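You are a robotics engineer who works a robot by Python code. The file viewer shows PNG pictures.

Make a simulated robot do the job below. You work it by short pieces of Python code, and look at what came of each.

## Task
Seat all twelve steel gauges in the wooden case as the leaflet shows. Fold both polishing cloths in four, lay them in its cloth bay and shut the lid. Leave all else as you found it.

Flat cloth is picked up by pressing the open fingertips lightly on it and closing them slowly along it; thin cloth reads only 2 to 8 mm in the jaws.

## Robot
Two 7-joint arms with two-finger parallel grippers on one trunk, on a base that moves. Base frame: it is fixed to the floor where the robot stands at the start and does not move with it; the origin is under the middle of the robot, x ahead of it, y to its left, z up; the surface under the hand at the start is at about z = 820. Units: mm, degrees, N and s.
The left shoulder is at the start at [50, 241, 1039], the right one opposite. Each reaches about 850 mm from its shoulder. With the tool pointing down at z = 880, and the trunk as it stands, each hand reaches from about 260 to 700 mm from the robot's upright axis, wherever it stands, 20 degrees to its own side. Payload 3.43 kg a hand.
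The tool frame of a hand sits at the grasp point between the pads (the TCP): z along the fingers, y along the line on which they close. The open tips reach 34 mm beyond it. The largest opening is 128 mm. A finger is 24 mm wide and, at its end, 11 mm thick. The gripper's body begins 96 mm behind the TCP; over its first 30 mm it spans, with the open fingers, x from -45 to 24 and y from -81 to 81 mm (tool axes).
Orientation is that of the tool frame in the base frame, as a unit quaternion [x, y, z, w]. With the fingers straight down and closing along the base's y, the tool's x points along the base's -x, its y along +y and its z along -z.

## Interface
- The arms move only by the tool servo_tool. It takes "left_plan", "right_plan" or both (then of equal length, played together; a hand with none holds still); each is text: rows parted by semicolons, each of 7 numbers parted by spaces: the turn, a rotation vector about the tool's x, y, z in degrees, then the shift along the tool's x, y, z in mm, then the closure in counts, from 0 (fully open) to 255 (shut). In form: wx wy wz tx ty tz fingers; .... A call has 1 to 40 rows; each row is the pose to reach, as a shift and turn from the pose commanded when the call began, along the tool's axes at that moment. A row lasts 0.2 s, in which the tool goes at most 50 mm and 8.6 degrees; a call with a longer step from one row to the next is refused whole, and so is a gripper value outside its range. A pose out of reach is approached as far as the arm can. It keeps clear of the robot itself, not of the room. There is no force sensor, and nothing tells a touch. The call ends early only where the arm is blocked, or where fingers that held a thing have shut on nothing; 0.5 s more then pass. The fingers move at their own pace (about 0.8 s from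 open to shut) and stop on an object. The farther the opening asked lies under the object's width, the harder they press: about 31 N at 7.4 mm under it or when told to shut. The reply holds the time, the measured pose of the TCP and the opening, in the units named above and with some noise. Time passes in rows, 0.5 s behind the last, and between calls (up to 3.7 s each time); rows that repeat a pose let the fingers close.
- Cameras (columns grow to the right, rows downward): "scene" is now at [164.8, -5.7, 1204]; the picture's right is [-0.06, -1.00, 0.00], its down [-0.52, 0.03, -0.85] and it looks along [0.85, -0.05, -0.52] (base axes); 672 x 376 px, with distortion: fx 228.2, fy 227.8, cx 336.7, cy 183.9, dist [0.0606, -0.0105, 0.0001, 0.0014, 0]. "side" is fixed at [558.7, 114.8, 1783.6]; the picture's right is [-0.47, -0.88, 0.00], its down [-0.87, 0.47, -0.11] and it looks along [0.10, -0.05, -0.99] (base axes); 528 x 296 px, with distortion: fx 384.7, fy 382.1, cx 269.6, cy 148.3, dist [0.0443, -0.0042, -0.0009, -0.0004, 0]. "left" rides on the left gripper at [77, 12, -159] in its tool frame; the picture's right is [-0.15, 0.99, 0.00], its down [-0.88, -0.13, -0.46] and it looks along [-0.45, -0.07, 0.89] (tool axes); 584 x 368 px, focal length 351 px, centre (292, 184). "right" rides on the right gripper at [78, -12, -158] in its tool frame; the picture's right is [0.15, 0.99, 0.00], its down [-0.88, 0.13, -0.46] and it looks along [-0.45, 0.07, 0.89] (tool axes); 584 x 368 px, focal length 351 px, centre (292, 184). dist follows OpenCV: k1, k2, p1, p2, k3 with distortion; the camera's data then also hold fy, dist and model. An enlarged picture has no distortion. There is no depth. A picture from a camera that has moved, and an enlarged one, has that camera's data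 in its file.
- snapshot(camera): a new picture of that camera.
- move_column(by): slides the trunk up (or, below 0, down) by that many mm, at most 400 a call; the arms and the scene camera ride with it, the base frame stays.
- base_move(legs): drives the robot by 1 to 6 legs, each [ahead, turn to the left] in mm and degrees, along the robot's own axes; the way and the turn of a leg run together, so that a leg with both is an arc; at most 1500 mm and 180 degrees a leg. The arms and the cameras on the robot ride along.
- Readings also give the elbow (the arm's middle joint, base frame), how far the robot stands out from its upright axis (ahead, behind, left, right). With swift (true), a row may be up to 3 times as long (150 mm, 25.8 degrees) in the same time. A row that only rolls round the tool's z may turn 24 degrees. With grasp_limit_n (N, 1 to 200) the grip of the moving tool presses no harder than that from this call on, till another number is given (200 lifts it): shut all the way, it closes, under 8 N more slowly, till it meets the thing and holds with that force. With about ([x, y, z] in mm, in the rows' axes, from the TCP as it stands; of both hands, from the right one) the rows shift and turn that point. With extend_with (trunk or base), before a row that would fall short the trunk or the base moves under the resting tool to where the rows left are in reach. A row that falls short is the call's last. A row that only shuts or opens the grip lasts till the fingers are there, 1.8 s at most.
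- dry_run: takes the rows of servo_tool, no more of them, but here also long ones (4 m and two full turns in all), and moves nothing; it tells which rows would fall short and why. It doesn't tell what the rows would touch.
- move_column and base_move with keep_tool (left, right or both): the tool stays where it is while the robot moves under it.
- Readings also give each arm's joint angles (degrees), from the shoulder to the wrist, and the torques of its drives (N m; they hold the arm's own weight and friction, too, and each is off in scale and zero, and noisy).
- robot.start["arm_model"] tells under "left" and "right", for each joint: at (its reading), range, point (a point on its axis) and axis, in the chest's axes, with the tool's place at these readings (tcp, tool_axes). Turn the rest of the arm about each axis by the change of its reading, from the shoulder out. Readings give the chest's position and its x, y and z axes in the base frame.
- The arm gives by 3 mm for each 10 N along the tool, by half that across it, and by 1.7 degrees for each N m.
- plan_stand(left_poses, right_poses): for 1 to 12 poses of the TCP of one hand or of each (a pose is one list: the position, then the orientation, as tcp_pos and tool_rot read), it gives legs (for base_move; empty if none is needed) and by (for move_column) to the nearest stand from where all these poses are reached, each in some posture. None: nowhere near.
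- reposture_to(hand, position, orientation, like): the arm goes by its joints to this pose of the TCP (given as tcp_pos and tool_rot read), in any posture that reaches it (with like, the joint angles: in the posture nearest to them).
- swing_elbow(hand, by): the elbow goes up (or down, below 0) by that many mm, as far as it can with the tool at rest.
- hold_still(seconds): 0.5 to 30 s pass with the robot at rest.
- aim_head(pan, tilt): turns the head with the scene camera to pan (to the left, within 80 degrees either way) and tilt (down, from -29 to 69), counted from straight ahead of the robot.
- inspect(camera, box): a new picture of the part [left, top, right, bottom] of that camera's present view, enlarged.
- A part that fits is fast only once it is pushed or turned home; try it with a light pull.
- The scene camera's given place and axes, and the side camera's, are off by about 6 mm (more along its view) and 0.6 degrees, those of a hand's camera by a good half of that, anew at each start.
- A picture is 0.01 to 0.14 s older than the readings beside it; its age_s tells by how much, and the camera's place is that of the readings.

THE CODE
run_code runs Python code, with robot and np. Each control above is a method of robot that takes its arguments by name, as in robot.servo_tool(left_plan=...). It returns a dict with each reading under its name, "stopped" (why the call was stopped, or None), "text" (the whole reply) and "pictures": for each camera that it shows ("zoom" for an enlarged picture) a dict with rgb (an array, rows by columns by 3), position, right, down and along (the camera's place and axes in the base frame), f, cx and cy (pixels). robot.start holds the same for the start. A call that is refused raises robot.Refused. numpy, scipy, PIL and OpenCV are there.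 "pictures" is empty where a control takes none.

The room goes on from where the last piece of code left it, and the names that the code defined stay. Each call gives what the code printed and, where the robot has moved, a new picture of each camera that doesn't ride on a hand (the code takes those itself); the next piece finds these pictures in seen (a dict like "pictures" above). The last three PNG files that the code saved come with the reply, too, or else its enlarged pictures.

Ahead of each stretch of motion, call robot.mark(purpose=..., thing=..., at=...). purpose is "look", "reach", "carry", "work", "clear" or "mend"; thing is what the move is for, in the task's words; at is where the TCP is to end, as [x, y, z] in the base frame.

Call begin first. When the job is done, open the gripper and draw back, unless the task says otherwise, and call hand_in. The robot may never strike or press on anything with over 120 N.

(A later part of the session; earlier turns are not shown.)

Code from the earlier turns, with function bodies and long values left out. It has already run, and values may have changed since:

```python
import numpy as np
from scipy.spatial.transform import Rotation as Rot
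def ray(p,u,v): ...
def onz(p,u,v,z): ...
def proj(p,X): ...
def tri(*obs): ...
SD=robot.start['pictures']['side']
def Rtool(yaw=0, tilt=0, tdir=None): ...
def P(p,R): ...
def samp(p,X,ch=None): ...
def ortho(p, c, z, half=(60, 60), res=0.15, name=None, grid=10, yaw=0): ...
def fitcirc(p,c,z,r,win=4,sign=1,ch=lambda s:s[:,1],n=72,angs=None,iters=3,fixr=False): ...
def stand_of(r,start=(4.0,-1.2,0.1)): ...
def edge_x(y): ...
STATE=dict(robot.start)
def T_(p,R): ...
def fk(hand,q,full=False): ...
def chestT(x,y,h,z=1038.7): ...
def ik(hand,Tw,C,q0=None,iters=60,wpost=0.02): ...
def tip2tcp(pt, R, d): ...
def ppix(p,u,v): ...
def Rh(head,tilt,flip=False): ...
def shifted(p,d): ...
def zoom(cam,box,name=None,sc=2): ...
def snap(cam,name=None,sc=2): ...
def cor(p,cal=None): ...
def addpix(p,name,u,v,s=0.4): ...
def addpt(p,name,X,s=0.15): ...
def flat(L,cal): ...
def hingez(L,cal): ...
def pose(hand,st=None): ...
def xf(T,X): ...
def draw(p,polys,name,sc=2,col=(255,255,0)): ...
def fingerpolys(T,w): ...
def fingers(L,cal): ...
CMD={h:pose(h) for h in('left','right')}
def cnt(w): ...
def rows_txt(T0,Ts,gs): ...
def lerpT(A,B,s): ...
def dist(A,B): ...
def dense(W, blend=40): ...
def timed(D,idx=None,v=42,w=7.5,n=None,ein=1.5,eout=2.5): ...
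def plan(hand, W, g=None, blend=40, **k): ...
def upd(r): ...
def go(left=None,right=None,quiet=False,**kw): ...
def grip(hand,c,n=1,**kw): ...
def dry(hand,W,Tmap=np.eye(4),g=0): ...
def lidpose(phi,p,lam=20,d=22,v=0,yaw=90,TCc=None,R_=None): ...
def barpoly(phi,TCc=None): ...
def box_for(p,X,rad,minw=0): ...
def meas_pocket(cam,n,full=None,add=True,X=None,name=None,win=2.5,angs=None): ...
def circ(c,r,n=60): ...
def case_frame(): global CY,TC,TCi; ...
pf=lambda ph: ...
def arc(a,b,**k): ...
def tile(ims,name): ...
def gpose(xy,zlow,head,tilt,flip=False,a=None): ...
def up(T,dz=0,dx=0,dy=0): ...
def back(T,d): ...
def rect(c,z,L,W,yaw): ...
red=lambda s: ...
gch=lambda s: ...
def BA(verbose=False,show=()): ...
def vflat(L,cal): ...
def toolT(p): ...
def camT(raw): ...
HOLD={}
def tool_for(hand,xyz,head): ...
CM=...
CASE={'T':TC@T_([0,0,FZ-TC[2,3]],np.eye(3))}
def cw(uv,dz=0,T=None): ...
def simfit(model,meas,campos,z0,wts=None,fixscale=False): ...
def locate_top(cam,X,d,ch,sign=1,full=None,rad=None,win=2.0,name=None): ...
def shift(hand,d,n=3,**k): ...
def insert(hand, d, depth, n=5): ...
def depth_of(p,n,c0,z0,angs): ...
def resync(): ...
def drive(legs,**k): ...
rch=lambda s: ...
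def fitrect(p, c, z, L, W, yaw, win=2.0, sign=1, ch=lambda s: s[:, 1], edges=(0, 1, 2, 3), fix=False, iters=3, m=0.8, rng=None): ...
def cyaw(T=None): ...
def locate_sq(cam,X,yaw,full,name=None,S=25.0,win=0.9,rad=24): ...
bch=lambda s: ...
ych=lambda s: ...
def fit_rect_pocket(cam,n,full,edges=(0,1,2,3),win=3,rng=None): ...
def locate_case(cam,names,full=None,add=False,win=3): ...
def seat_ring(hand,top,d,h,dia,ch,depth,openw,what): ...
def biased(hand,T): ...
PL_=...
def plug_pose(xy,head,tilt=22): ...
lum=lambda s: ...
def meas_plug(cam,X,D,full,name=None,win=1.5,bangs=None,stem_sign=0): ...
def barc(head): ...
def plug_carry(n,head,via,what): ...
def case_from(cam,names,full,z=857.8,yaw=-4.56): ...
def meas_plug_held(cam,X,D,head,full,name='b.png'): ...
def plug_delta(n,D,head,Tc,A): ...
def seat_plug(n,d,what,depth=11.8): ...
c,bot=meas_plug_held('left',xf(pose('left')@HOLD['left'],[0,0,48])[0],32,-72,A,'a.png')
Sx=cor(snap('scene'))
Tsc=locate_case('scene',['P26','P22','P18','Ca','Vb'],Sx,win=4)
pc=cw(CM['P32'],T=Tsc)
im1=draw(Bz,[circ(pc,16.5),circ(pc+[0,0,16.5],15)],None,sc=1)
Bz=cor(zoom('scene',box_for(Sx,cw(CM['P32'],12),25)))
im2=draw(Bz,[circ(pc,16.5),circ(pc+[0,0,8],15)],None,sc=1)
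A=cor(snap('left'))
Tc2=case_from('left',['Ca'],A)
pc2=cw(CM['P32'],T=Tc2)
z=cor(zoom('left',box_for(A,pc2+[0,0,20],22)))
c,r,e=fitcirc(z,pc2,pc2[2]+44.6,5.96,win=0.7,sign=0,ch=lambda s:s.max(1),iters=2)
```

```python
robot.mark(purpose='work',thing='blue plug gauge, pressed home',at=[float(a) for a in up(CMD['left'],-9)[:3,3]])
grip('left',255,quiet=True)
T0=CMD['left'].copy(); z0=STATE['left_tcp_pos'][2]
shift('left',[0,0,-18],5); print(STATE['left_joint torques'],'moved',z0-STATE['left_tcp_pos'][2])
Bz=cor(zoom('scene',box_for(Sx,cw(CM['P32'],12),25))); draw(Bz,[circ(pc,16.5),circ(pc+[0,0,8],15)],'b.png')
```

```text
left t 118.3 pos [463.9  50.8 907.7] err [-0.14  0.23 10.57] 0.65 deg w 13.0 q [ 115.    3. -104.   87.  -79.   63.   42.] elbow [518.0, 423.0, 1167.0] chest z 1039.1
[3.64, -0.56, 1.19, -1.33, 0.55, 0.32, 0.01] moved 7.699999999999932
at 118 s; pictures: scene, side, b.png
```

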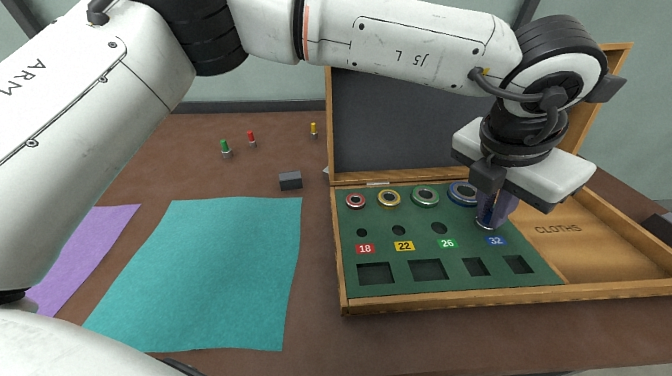

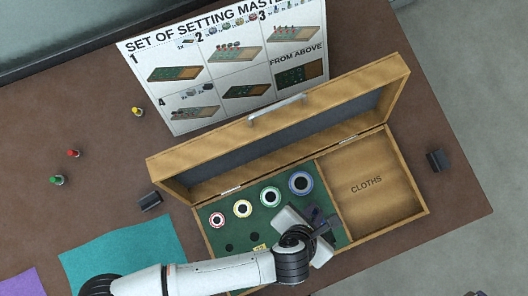

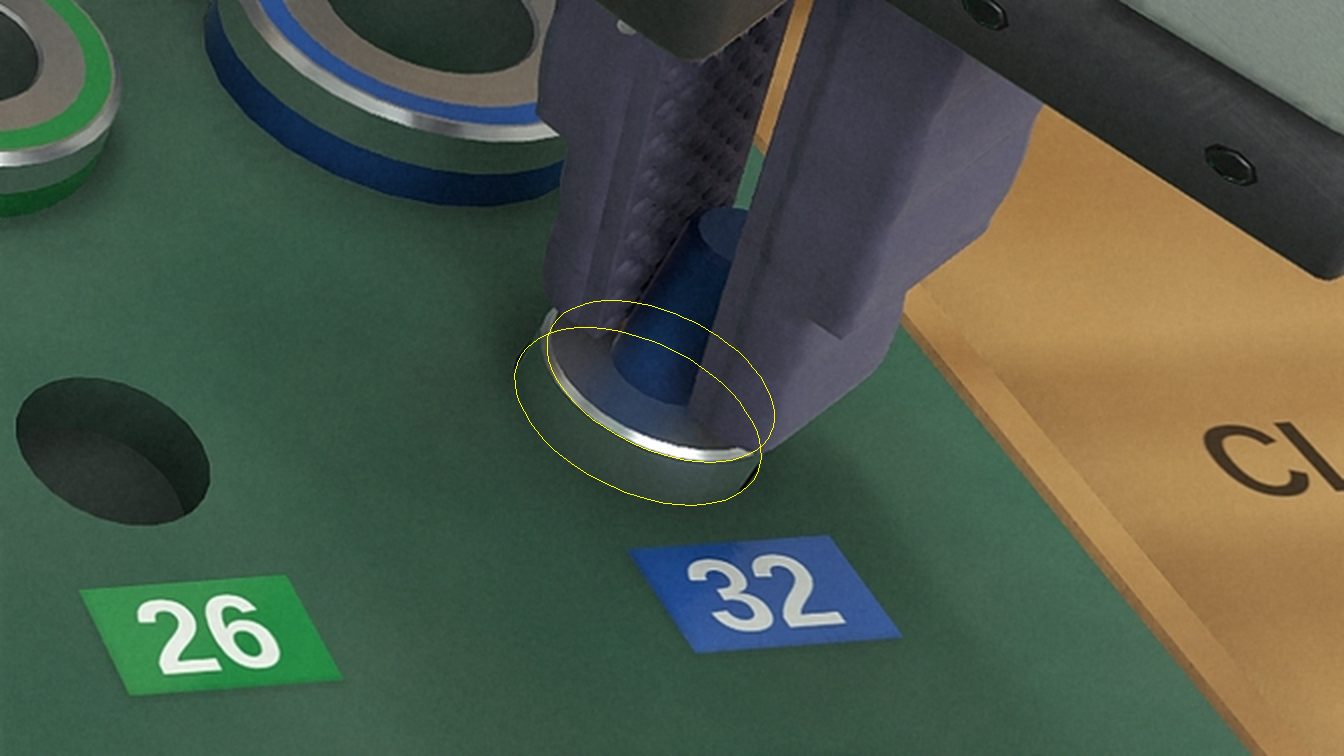

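```python
z1=STATE['left_tcp_pos'][2]
shift('left',[0,0,-5],2); print(STATE['left_joint torques'],'moved',z1-STATE['left_tcp_pos'][2])
Bz=cor(zoom('scene',box_for(Sx,cw(CM['P32'],12),25))); draw(Bz,[circ(pc,16.5),circ(pc+[0,0,8],15)],'b.png')
```

```text
left t 119.0 pos [463.8  50.5 906.8] err [-0.24 -0.07 14.67] 1.12 deg w 13.3 q [ 115.    4. -104.   87.  -79.   62.   43.] elbow [518.0, 423.0, 1167.0] chest z 1039.1
[1.99, -0.66, -2.15, 0.81, 1.16, 1.05, 0.07] moved 0.900000000000091
at 119 s; pictures: scene, side, b.png
```

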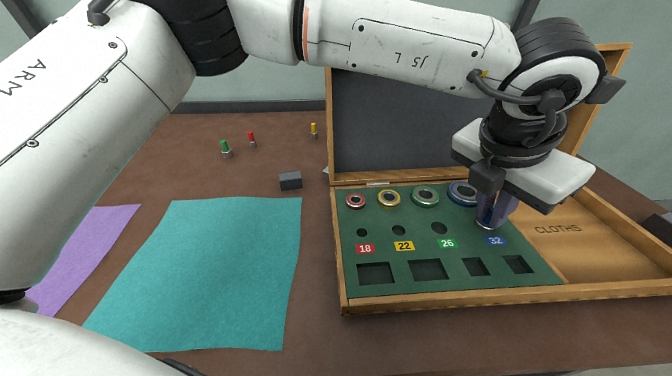

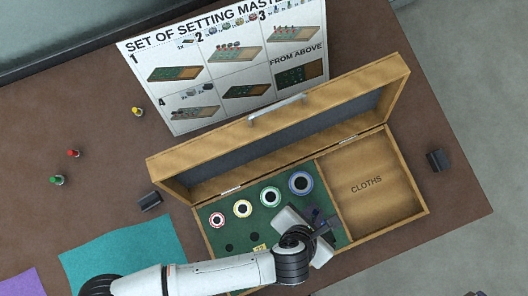

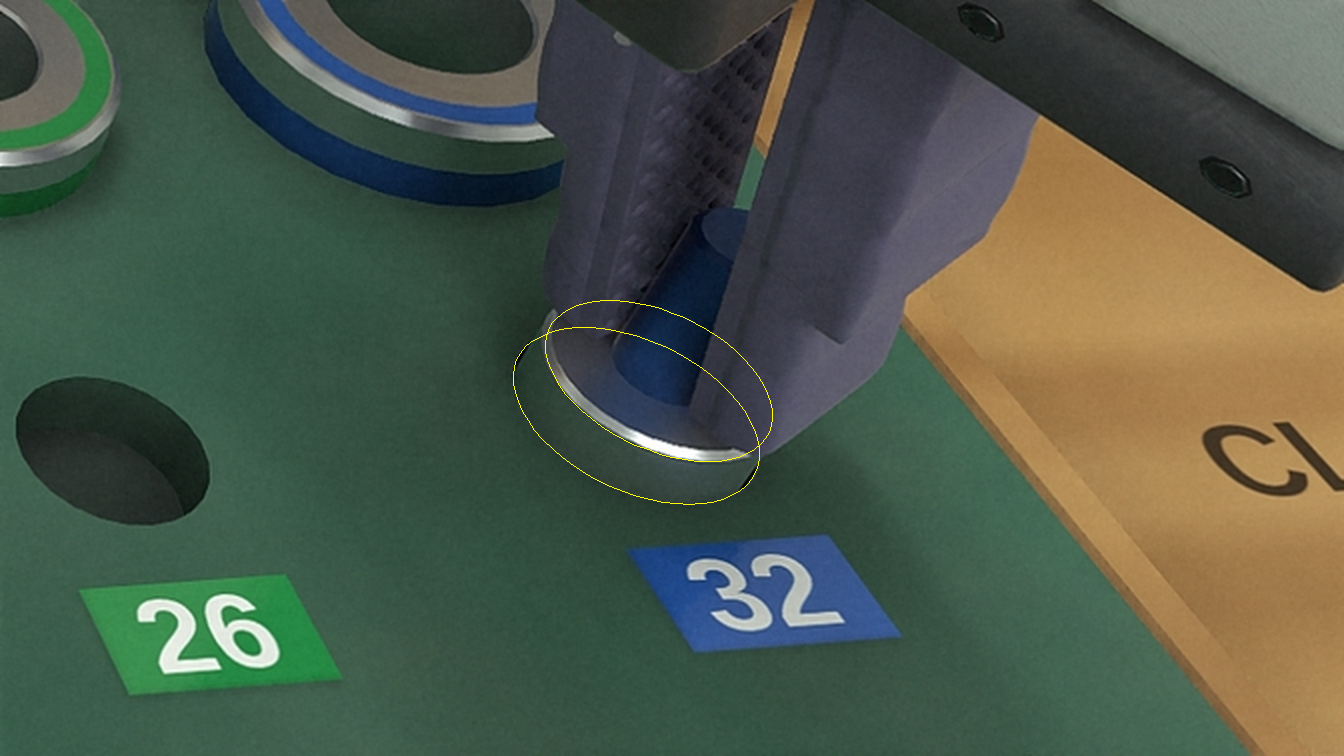

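```python
z1=STATE['left_tcp_pos'][2]
shift('left',[0,0,14.67+0.8+2.7],4); print(STATE['left_joint torques'],'moved',STATE['left_tcp_pos'][2]-z1)
Bz=cor(zoom('scene',box_for(Sx,cw(CM['P32'],12),25))); draw(Bz,[circ(pc,16.5),circ(pc+[0,0,8],15)],'b.png')
```

```text
left t 119.9 pos [464.4  49.8 907.1] err [ 0.36 -0.77 -3.2 ] 0.33 deg w 13.0 q [ 115.    3. -104.   86.  -78.   63.   42.] elbow [518.0, 422.0, 1166.0] chest z 1038.5
[9.85, 2.7, 9.58, -4.23, -0.13, 0.33, -0.06] moved 0.3000000000000682
at 120 s; pictures: scene, side, b.png
```

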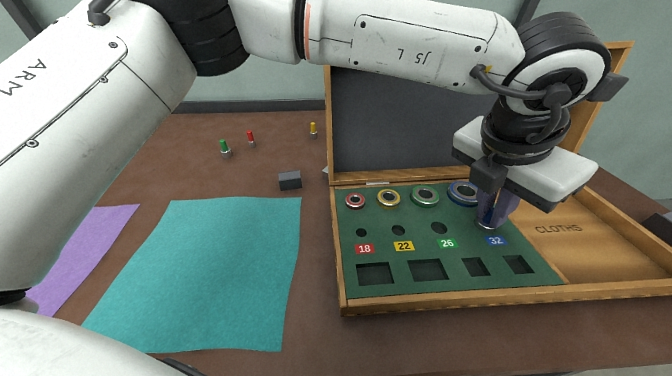

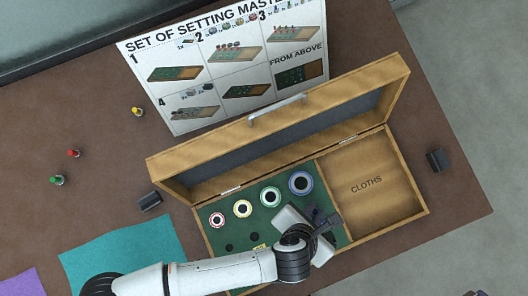

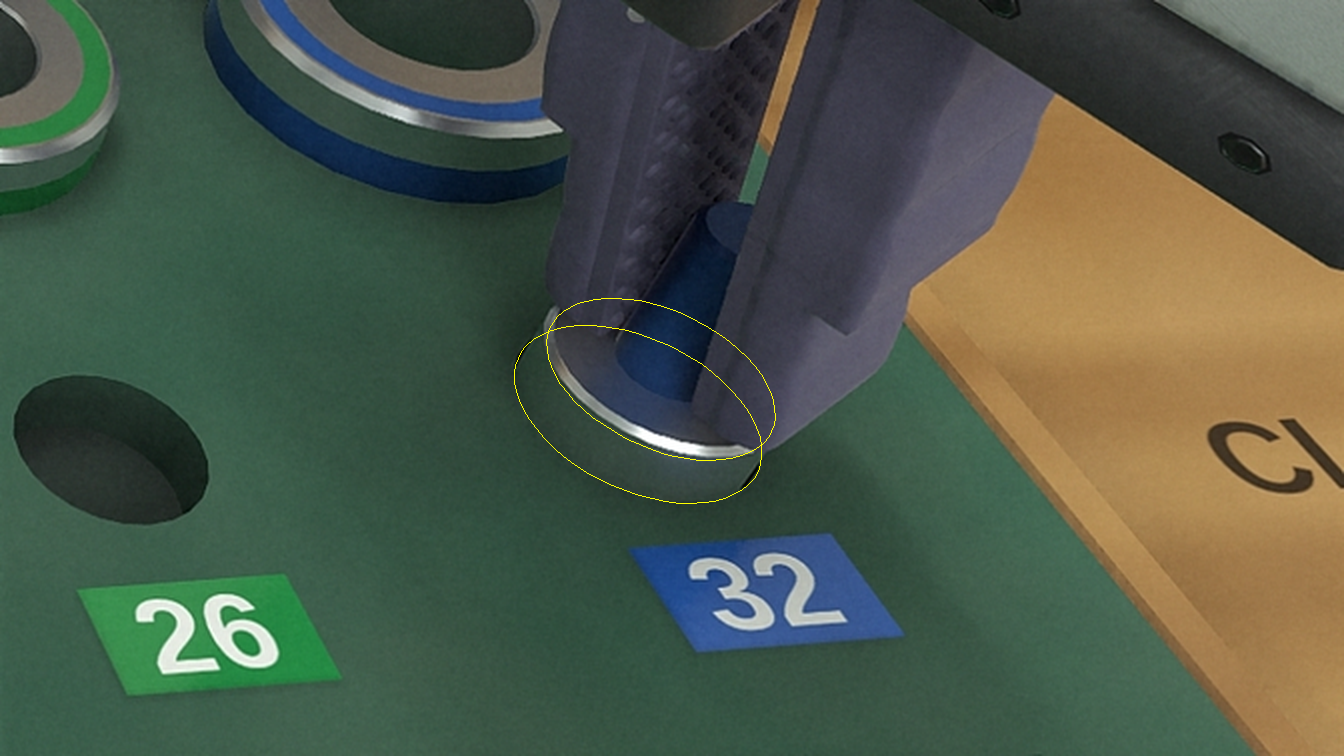

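```python
def leave_and_reach(n,head,what,prev,via):
    robot.mark(purpose='clear',thing=prev,at=[float(a) for a in up(CMD['left'],45)[:3,3]])
    T=up(CMD['left'],STATE['left_tcp_pos'][2]-CMD['left'][2,3]); go(left=([T,T],[cnt(38)]*2),quiet=True)
    Tg=plug_pose(PL_[n],head); Th=up(back(Tg,15),25)
    hd=np.radians(head)
    W=[up(CMD['left'],50,-4,12)]+via+[up(Th,18,-35*np.cos(hd),-35*np.sin(hd)),Th]
    t=dry('left',W+[Tg]); assert 'every row' in t,t
    robot.mark(purpose='reach',thing=what,at=[float(a) for a in Tg[:3,3]])
    go(left=plan('left',W,None,blend=[22]+[70]*len(via)+[25],v=44))
    return cor(snap('left','a.png'))
A=leave_and_reach('P26',-10,'green plug gauge','blue plug gauge',[gpose((560,400),925,-48,22,True)])
c,b,z=meas_plug('left',PL_['P26'],26,A,'b.png',win=2.5)
```

```text
left t 124.8 pos [811.  553.2 918.2] err [ 0.36  0.6  -0.73] 0.33 deg w 38.2 q [ 128.   73. -120.   90.  -92.   79.   37.] elbow [506.0, 771.0, 1097.0] chest z 1037.8
stem [823.23 549.2  867.  ] d 11.89 e 0.03 body [823.14 549.24 839.  ] d 24.02 e 0.04 lean [ 0.08 -0.04]
at 125 s; pictures: scene, side, a.png, b.png
```

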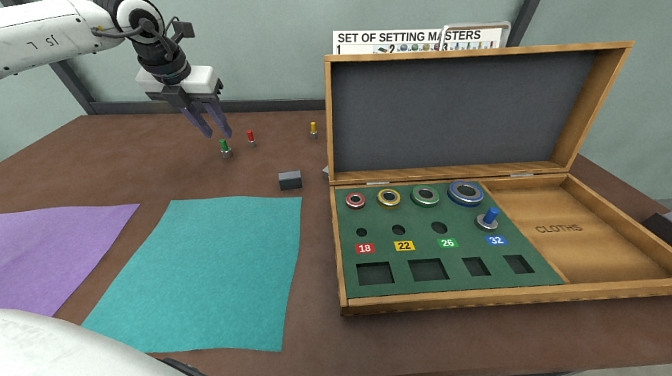

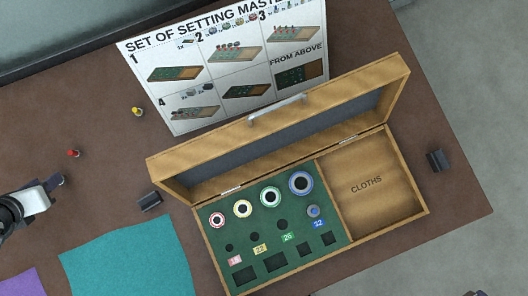

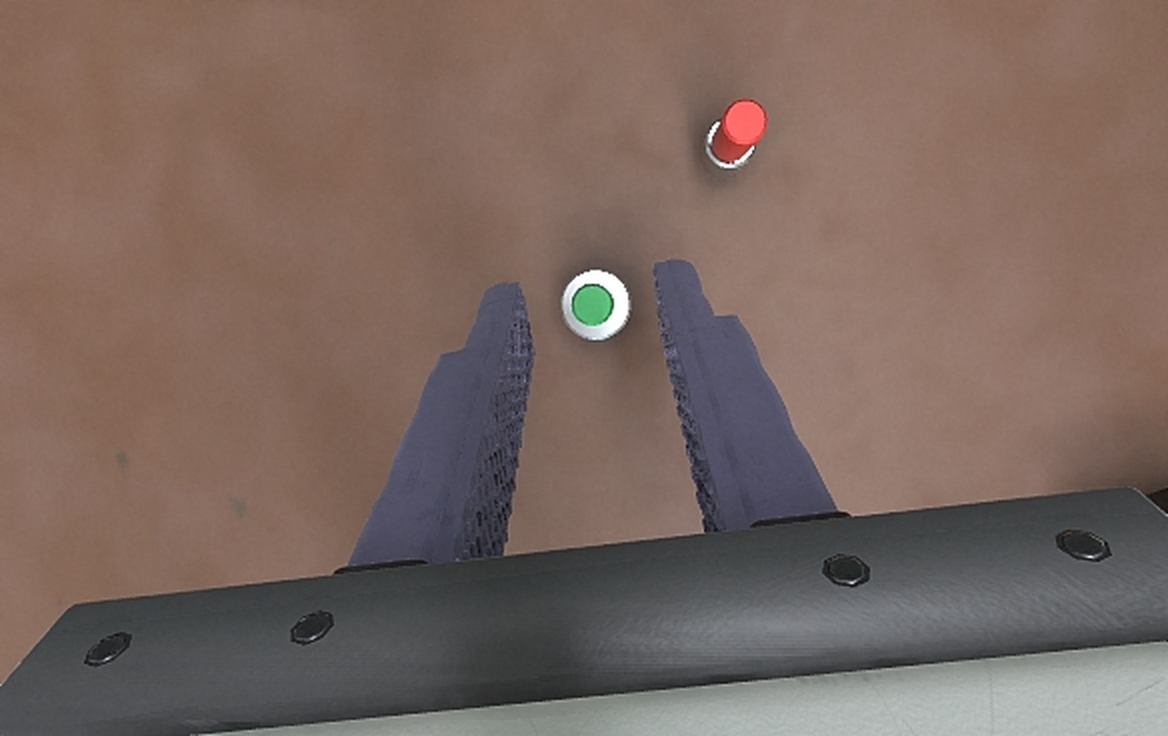

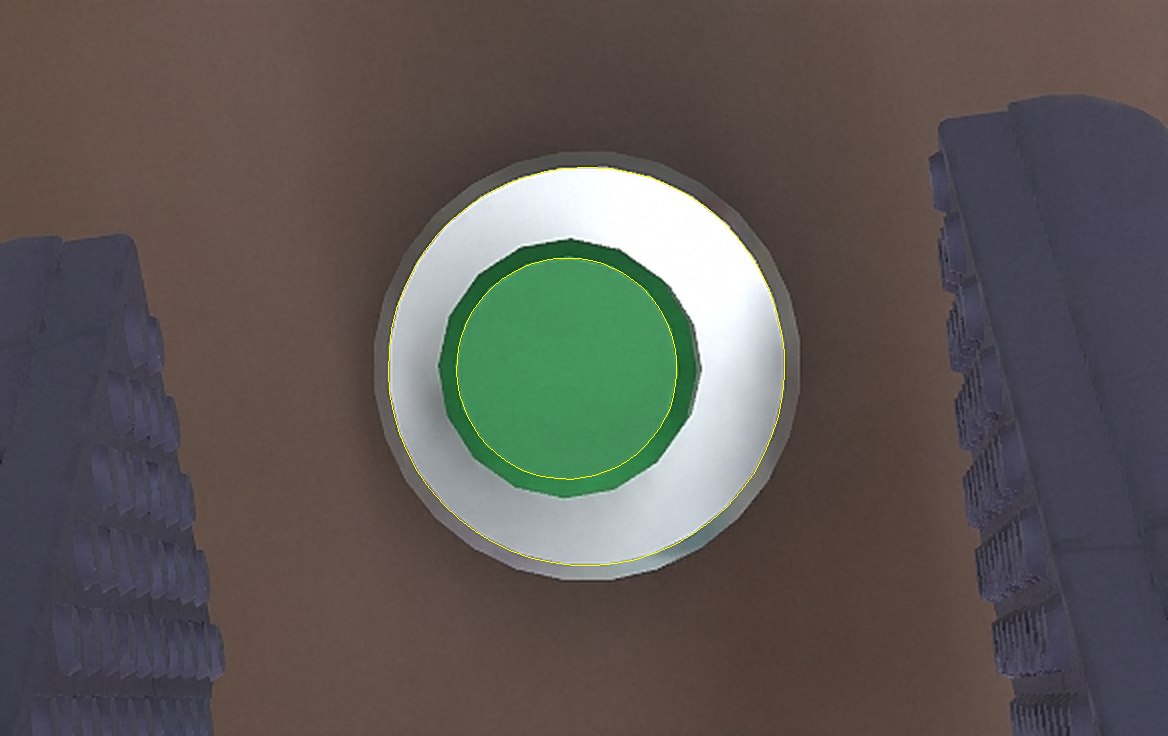

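```python
def biased(hand,T): return T@T_([0,-1.9 if hand=='left' else 0,0],np.eye(3))
def plug_grab(c,D,head):
    Tg=plug_pose(c,head)
    go(left=plan('left',[up(back(Tg,3),12),Tg],v=30,blend=12),quiet=True)
    grip('left',255)
    A=cor(snap('left'))
    c1,bot=meas_plug_held('left',c,D,head,A,'c.png')
    HOLD['left']=np.linalg.inv(CMD['left'])@T_(c1-[0,0,48],Rot.from_euler('z',head,degrees=True)); print(HOLD['left'][:3,3])
    return STATE['left_tcp_pos'][2]
zg=plug_grab(c,26,-10)
A=plug_carry('P26',-72,[up(CMD['left'],80,-10,-3),tool_for('left',[545,385,905],-55)],'green plug gauge')
Tc=case_from('left',['Ca','Cb'],A)
d,c=plug_delta('P26',26,-72,Tc,A)
```

```text
left t 126.7 pos [815.8 552.8 879.7] err [-0.69  0.48 -0.32] 0.26 deg w 13.0 q [ 123.   73. -120.   91.  -94.   74.   38.] elbow [508.0, 772.0, 1087.0] chest z 1037.8
stem [823.23 549.17 867.  ] d 11.89 e 0.04 body shift -0.08
[-16.2    1.92  59.27]
every row is in reach
left t 130.8 pos [469.9 129.8 925.8] err [-0.37  0.38 -0.02] 0.27 deg w 13.0 q [ 122.   17. -105.  104.  -76.   63.   44.] elbow [535.0, 496.0, 1192.0] chest z 1038.0
   Ca [390.15  41.29] yaw -4.58 L 29.49 W 29.48 e 0.02 off [0.06 0.14]
   Cb [395.24 104.89] yaw -4.57 L 29.50 W 29.48 e 0.02 off [ 0.12 -0.04]
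stem [470.84 120.26 912.76] d 11.93 e 0.02 body shift -0.08
delta [-0.05  1.65 -6.96]
at 131 s; pictures: scene, side, c.png, a.png, b.png
```

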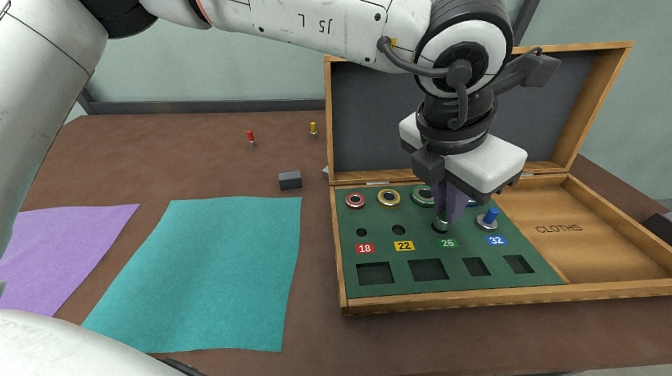

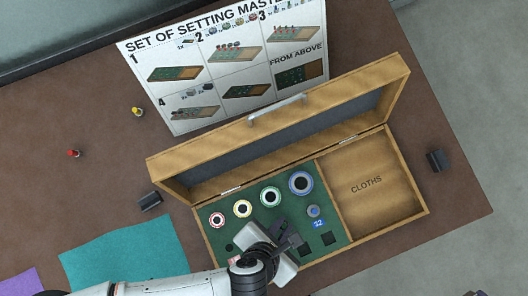

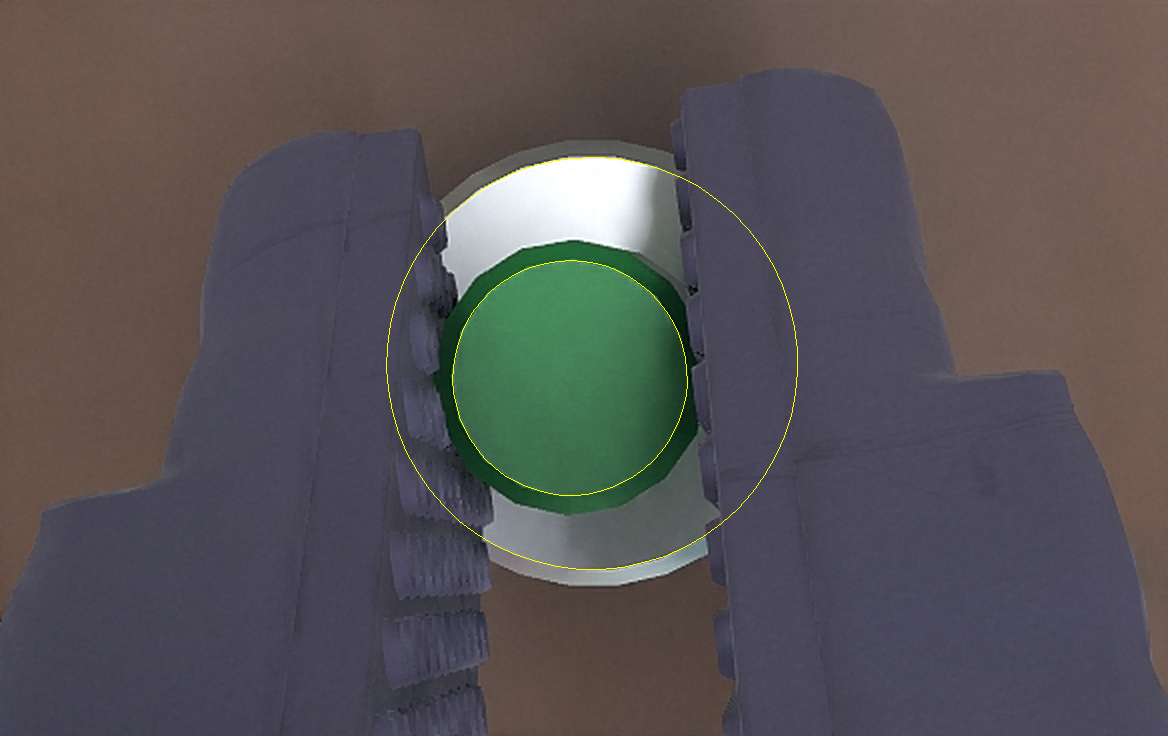

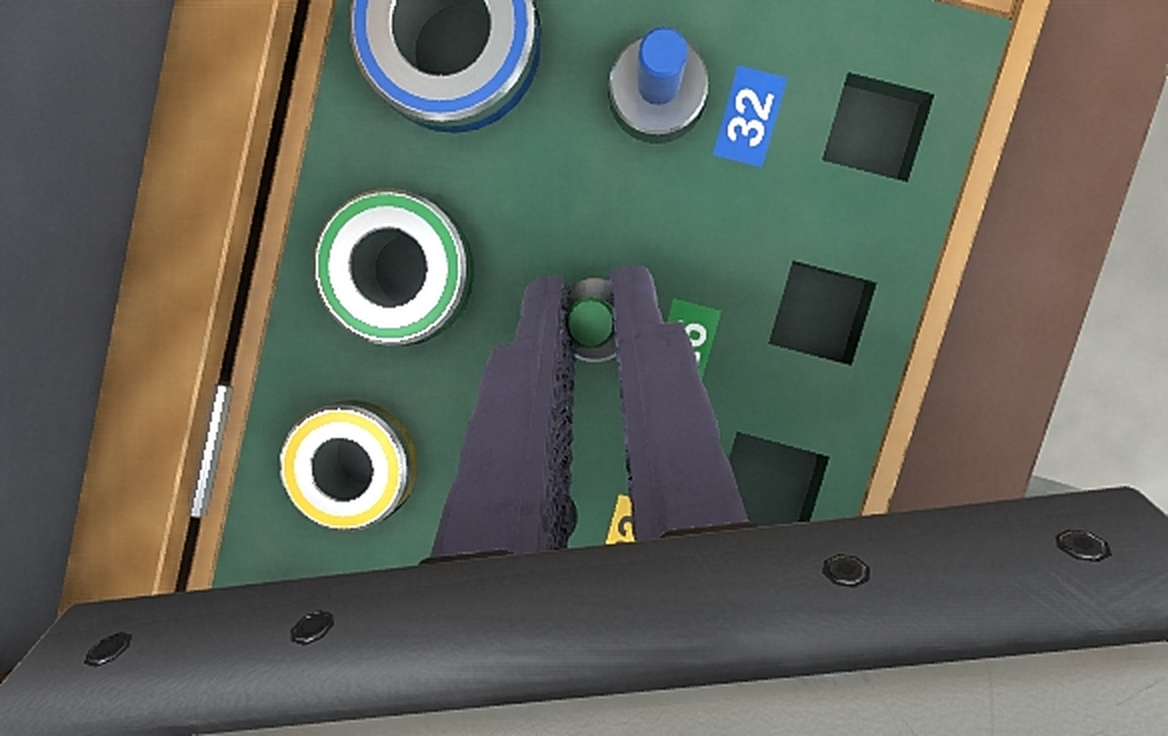

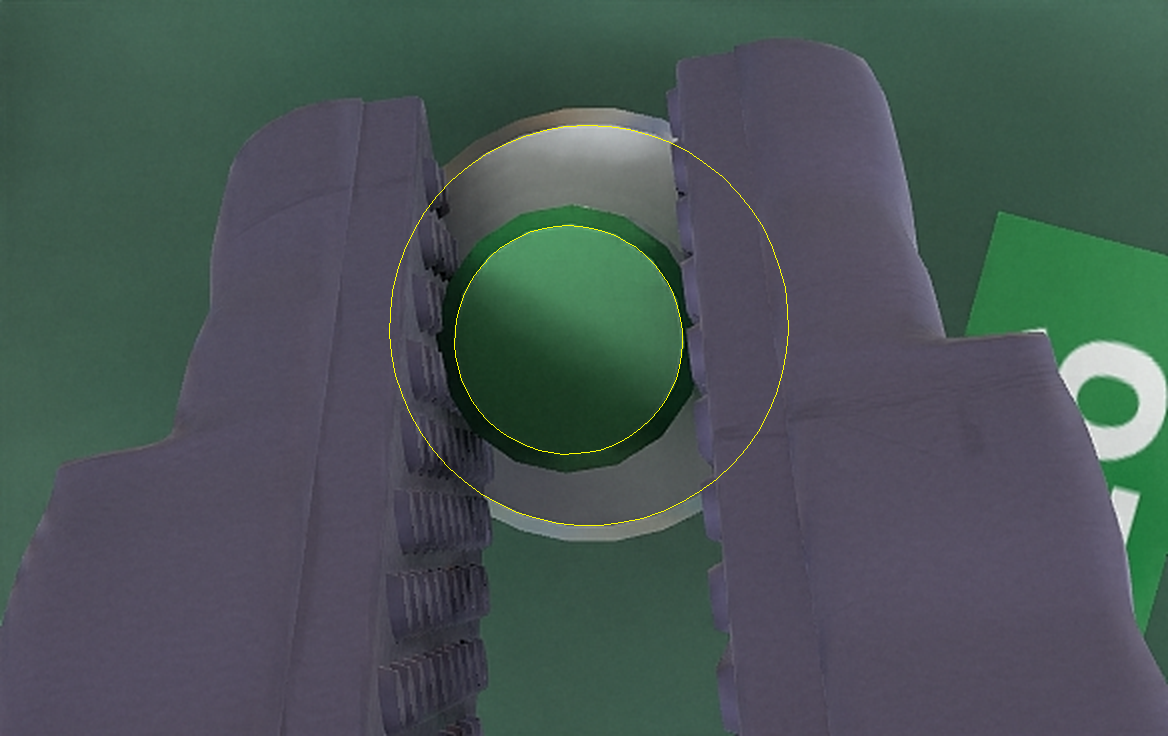

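```python
def press_plug(n,d,what,zg):
    zin=STATE['left_tcp_pos'][2]+d[2]
    insert('left',d,5.5,n=4); got=zin-STATE['left_tcp_pos'][2]; print('entered',round(got,2))
    if got<2.3: return False
    robot.mark(purpose='work',thing=what+', pressed home',at=[*[float(a) for a in CMD['left'][:2,3]],zg+27.3])
    shift('left',[0,0,-19.5],5); zl=STATE['left_tcp_pos'][2]; print('depth',round(zin-zl,2),'over table level',round(zl-zg,2),'force',round((zl-CMD['left'][2,3])/0.3))
    if zl-zg>28.3: return False
    shift('left',[0,0,zl-CMD['left'][2,3]+3.2],4); print('pull: rose',round(STATE['left_tcp_pos'][2]-zl,2))
    return True
CASE['T']=Tc
ok=press_plug('P26',d,'green plug gauge',zg); print(ok)
Sx=cor(snap('scene')); Bz=cor(zoom('scene',box_for(Sx,cw(CM['P26'],12),45),'b.png'))
```

```text
left t 131.9 pos [470.3 131.2 916.6] err [0.09 0.13 3.24] 0.25 deg w 13.0 q [ 121.   17. -106.  105.  -78.   61.   46.] elbow [538.0, 497.0, 1189.0] chest z 1038.1
entered 2.24
False
at 132 s; pictures: scene, side, b.png
```

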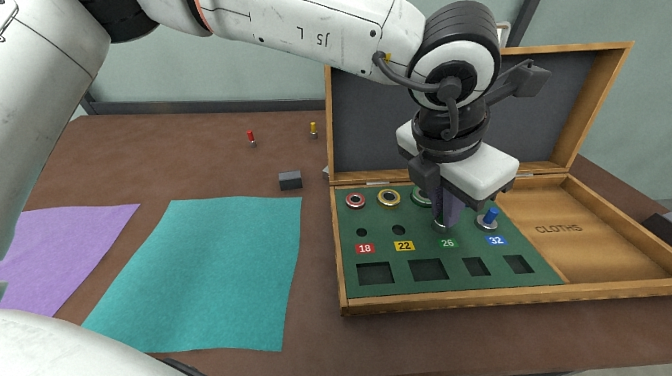

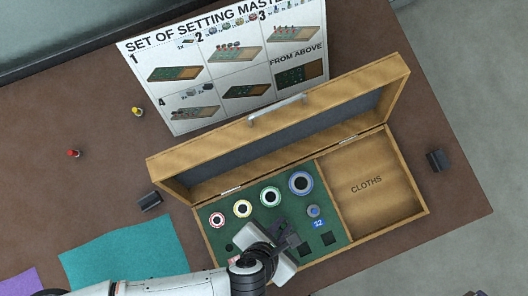

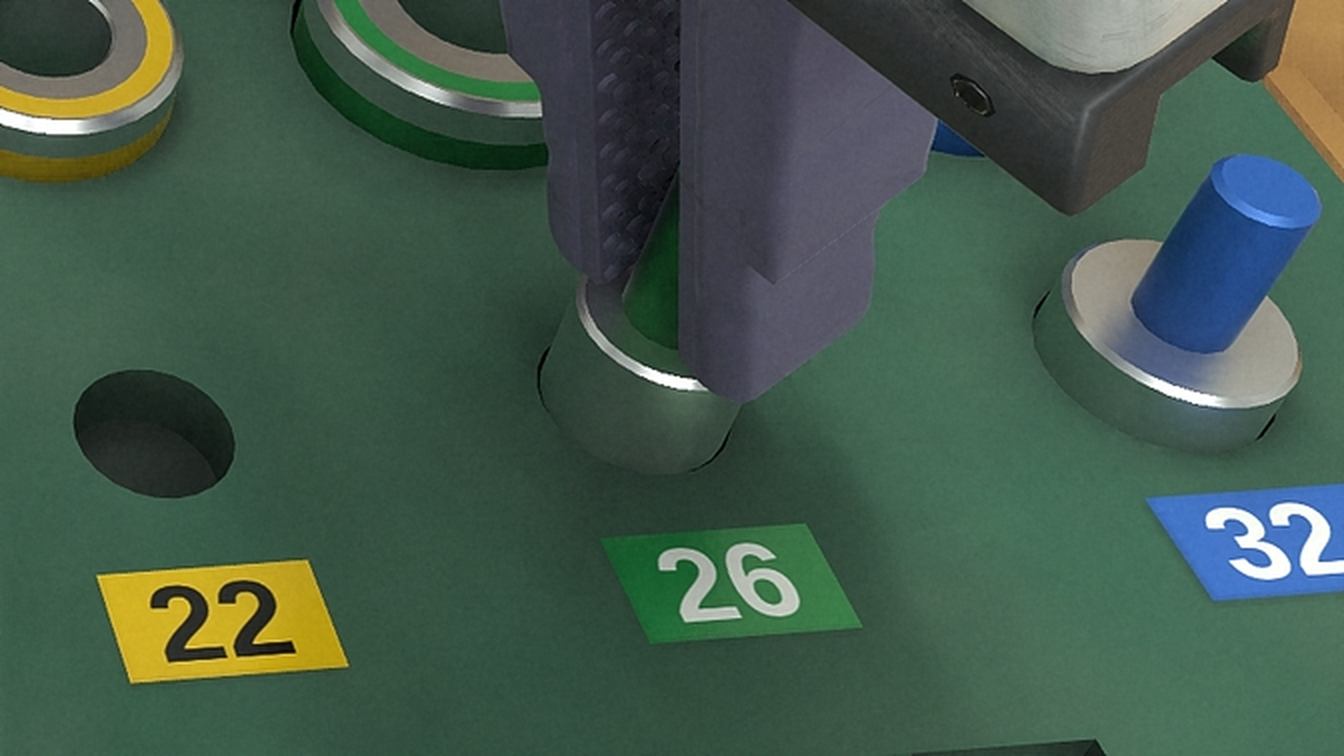

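```python
def press_home(what,zg,extra=19.5):
    robot.mark(purpose='work',thing=what+', pressed home',at=[*[float(a) for a in CMD['left'][:2,3]],zg+27.3])
    shift('left',[0,0,-extra],5); zl=STATE['left_tcp_pos'][2]; print('over table level',round(zl-zg,2),'force',round((zl-CMD['left'][2,3])/0.3))
    if zl-zg>28.3: return False
    shift('left',[0,0,zl-CMD['left'][2,3]+3.2],4); print('pull: rose',round(STATE['left_tcp_pos'][2]-zl,2))
    return True
print(press_home('green plug gauge',zg))
Bz=cor(zoom('scene',box_for(Sx,cw(CM['P26'],12),45),'b.png'))
```

```text
left t 133.1 pos [469.7 131.4 907.2] err [-0.51  0.33 13.34] 1.05 deg w 13.0 q [ 120.   17. -107.  106.  -81.   60.   47.] elbow [540.0, 496.0, 1185.0] chest z 1038.2
over table level 27.5 force 44
left t 134.1 pos [470.2 130.7 907.3] err [-0.01 -0.37 -3.1 ] 0.33 deg w 13.0 q [ 120.   17. -106.  106.  -80.   61.   46.] elbow [540.0, 495.0, 1185.0] chest z 1037.6
pull: rose 0.1
True
at 134 s; pictures: scene, side, b.png
```

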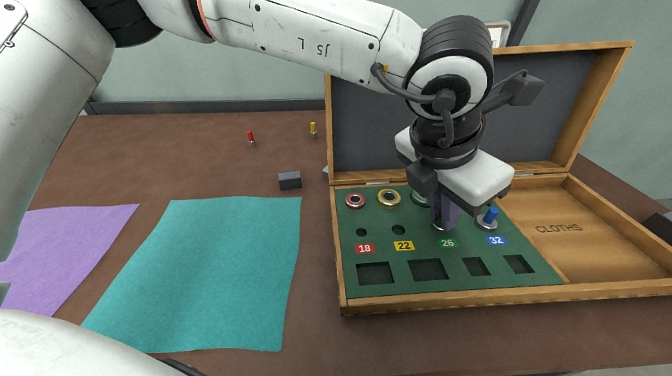

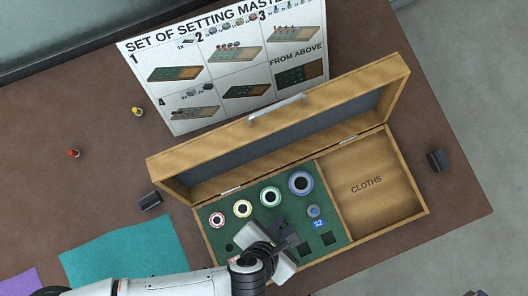

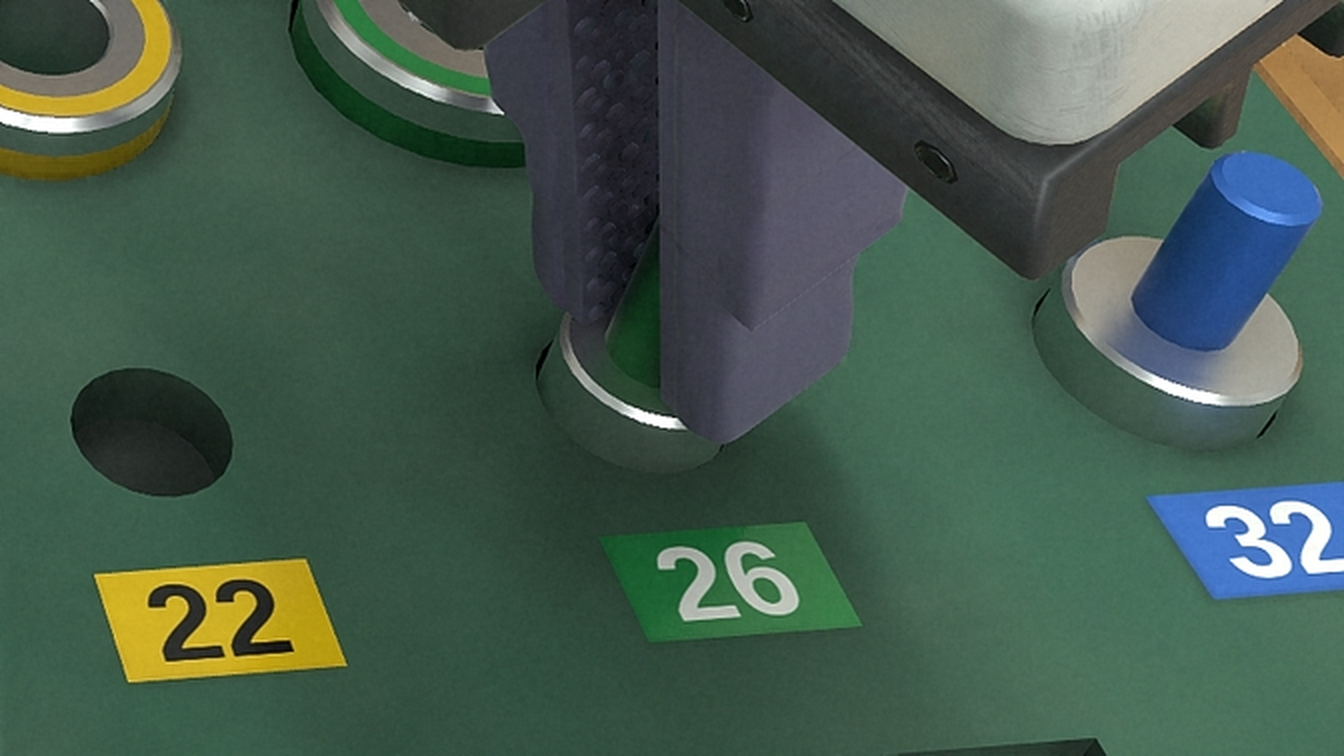

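```python
A=leave_and_reach('P22',-42,'yellow plug gauge','green plug gauge',[gpose((560,390),925,-55,22,True),gpose((750,410),915,-45,22,True)])
c,b,z=meas_plug('left',PL_['P22'],22,A,'b.png',win=2.5)
```

```text
left t 138.4 pos [876.  316.6 918.2] err [-0.53  0.62 -0.73] 0.39 deg w 38.2 q [ 108.   32. -110.   46.  -72.   72.    0.] elbow [577.0, 563.0, 1114.0] chest z 1038.3
stem [884.9  306.68 867.  ] d 11.88 e 0.04 body [884.89 306.71 839.  ] d 20.03 e 0.01 lean [ 0.   -0.03]
at 138 s; pictures: scene, side, a.png, b.png
```

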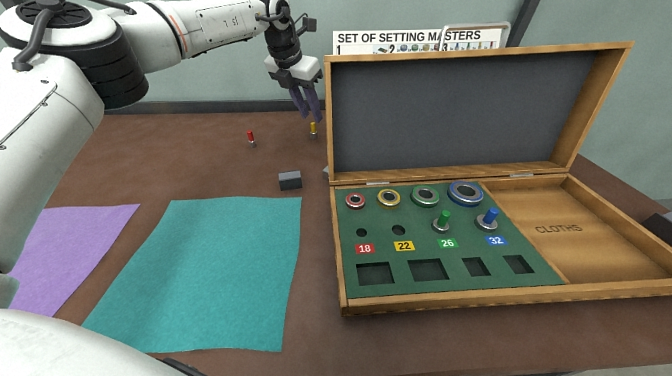

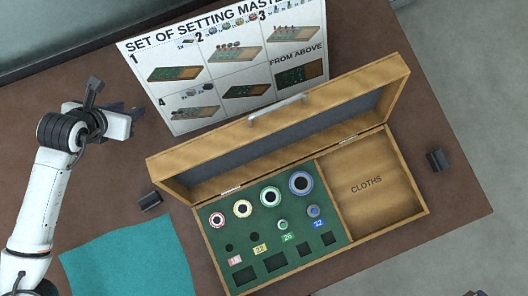

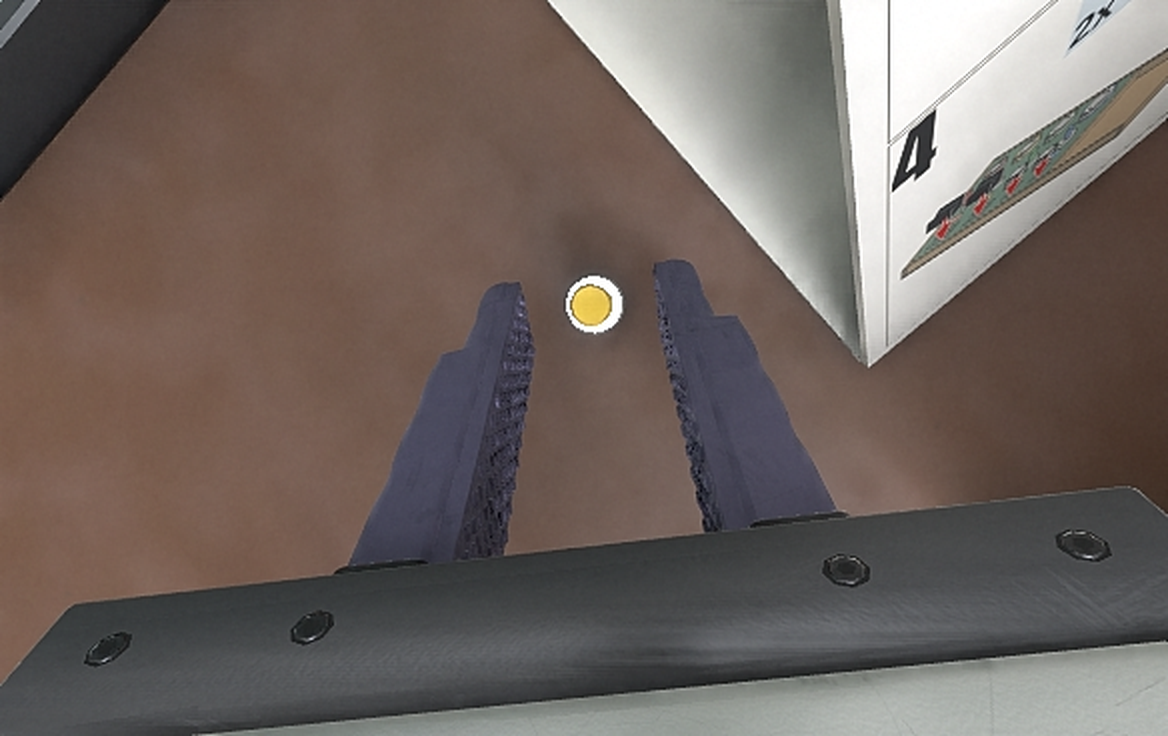

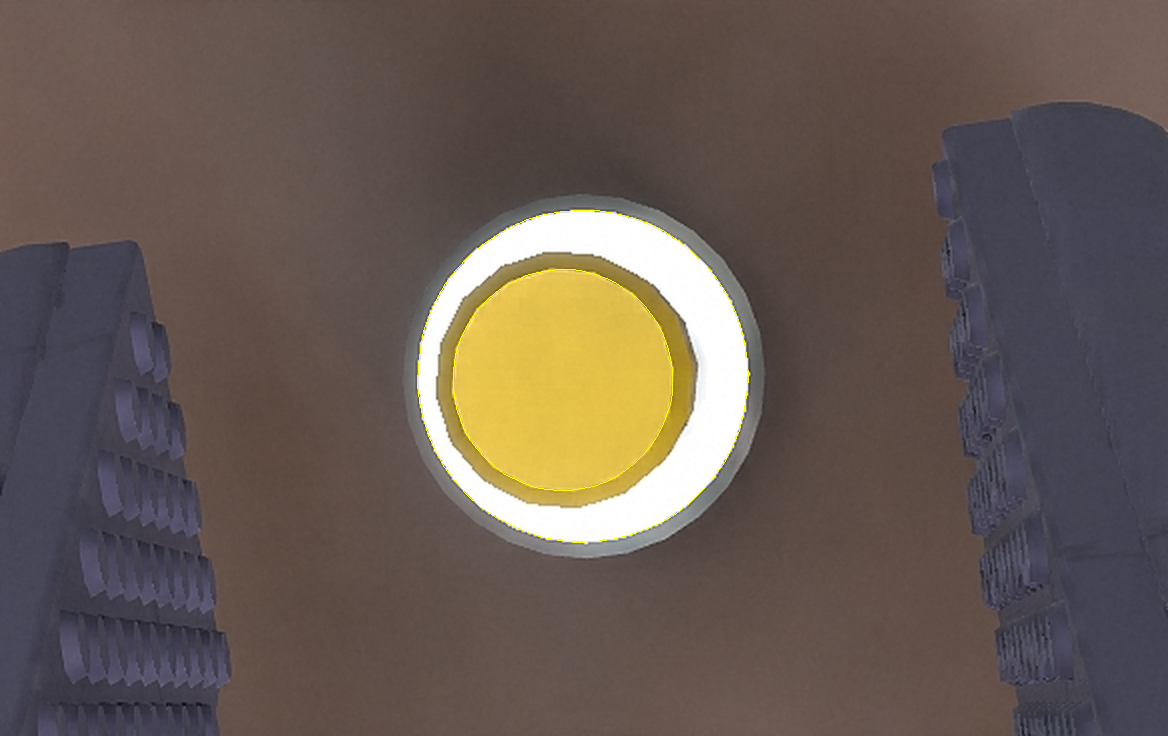

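```python
zg=plug_grab(c,22,-42)
A=plug_carry('P22',-80,[up(CMD['left'],70,-15,18),tool_for('left',[750,410,900],-48),tool_for('left',[555,385,905],-62)],'yellow plug gauge')
Tc=case_from('left',['Cb','Va'],A)
d,c=plug_delta('P22',22,-80,Tc,A)
```

```text
left t 140.4 pos [880.9 313.4 879.6] err [ 0.06  0.51 -0.42] 0.21 deg w 13.0 q [ 104.   32. -110.   46.  -73.   68.    0.] elbow [581.0, 561.0, 1096.0] chest z 1038.3
stem [885.12 306.56 867.  ] d 11.90 e 0.03 body shift -0.04
[-15.98   1.84  59.36]
every row is in reach
left t 144.4 pos [476.7 201.5 925.5] err [-0.29  0.06 -0.32] 0.27 deg w 13.0 q [ 124.   31. -106.  117.  -75.   61.   34.] elbow [549.0, 574.0, 1187.0] chest z 1037.5
   Cb [395.36 105.3 ] yaw -4.56 L 29.49 W 29.46 e 0.02 off [0.15 0.32]
   Va [401.18 177.86] yaw -4.59 L 33.48 W 51.43 e 0.02 off [0.14 0.09]
stem [476.33 192.59 912.51] d 11.92 e 0.03 body shift 0.16
delta [ 0.24  1.7  -6.71]
at 144 s; pictures: scene, side, c.png, a.png, b.png
```

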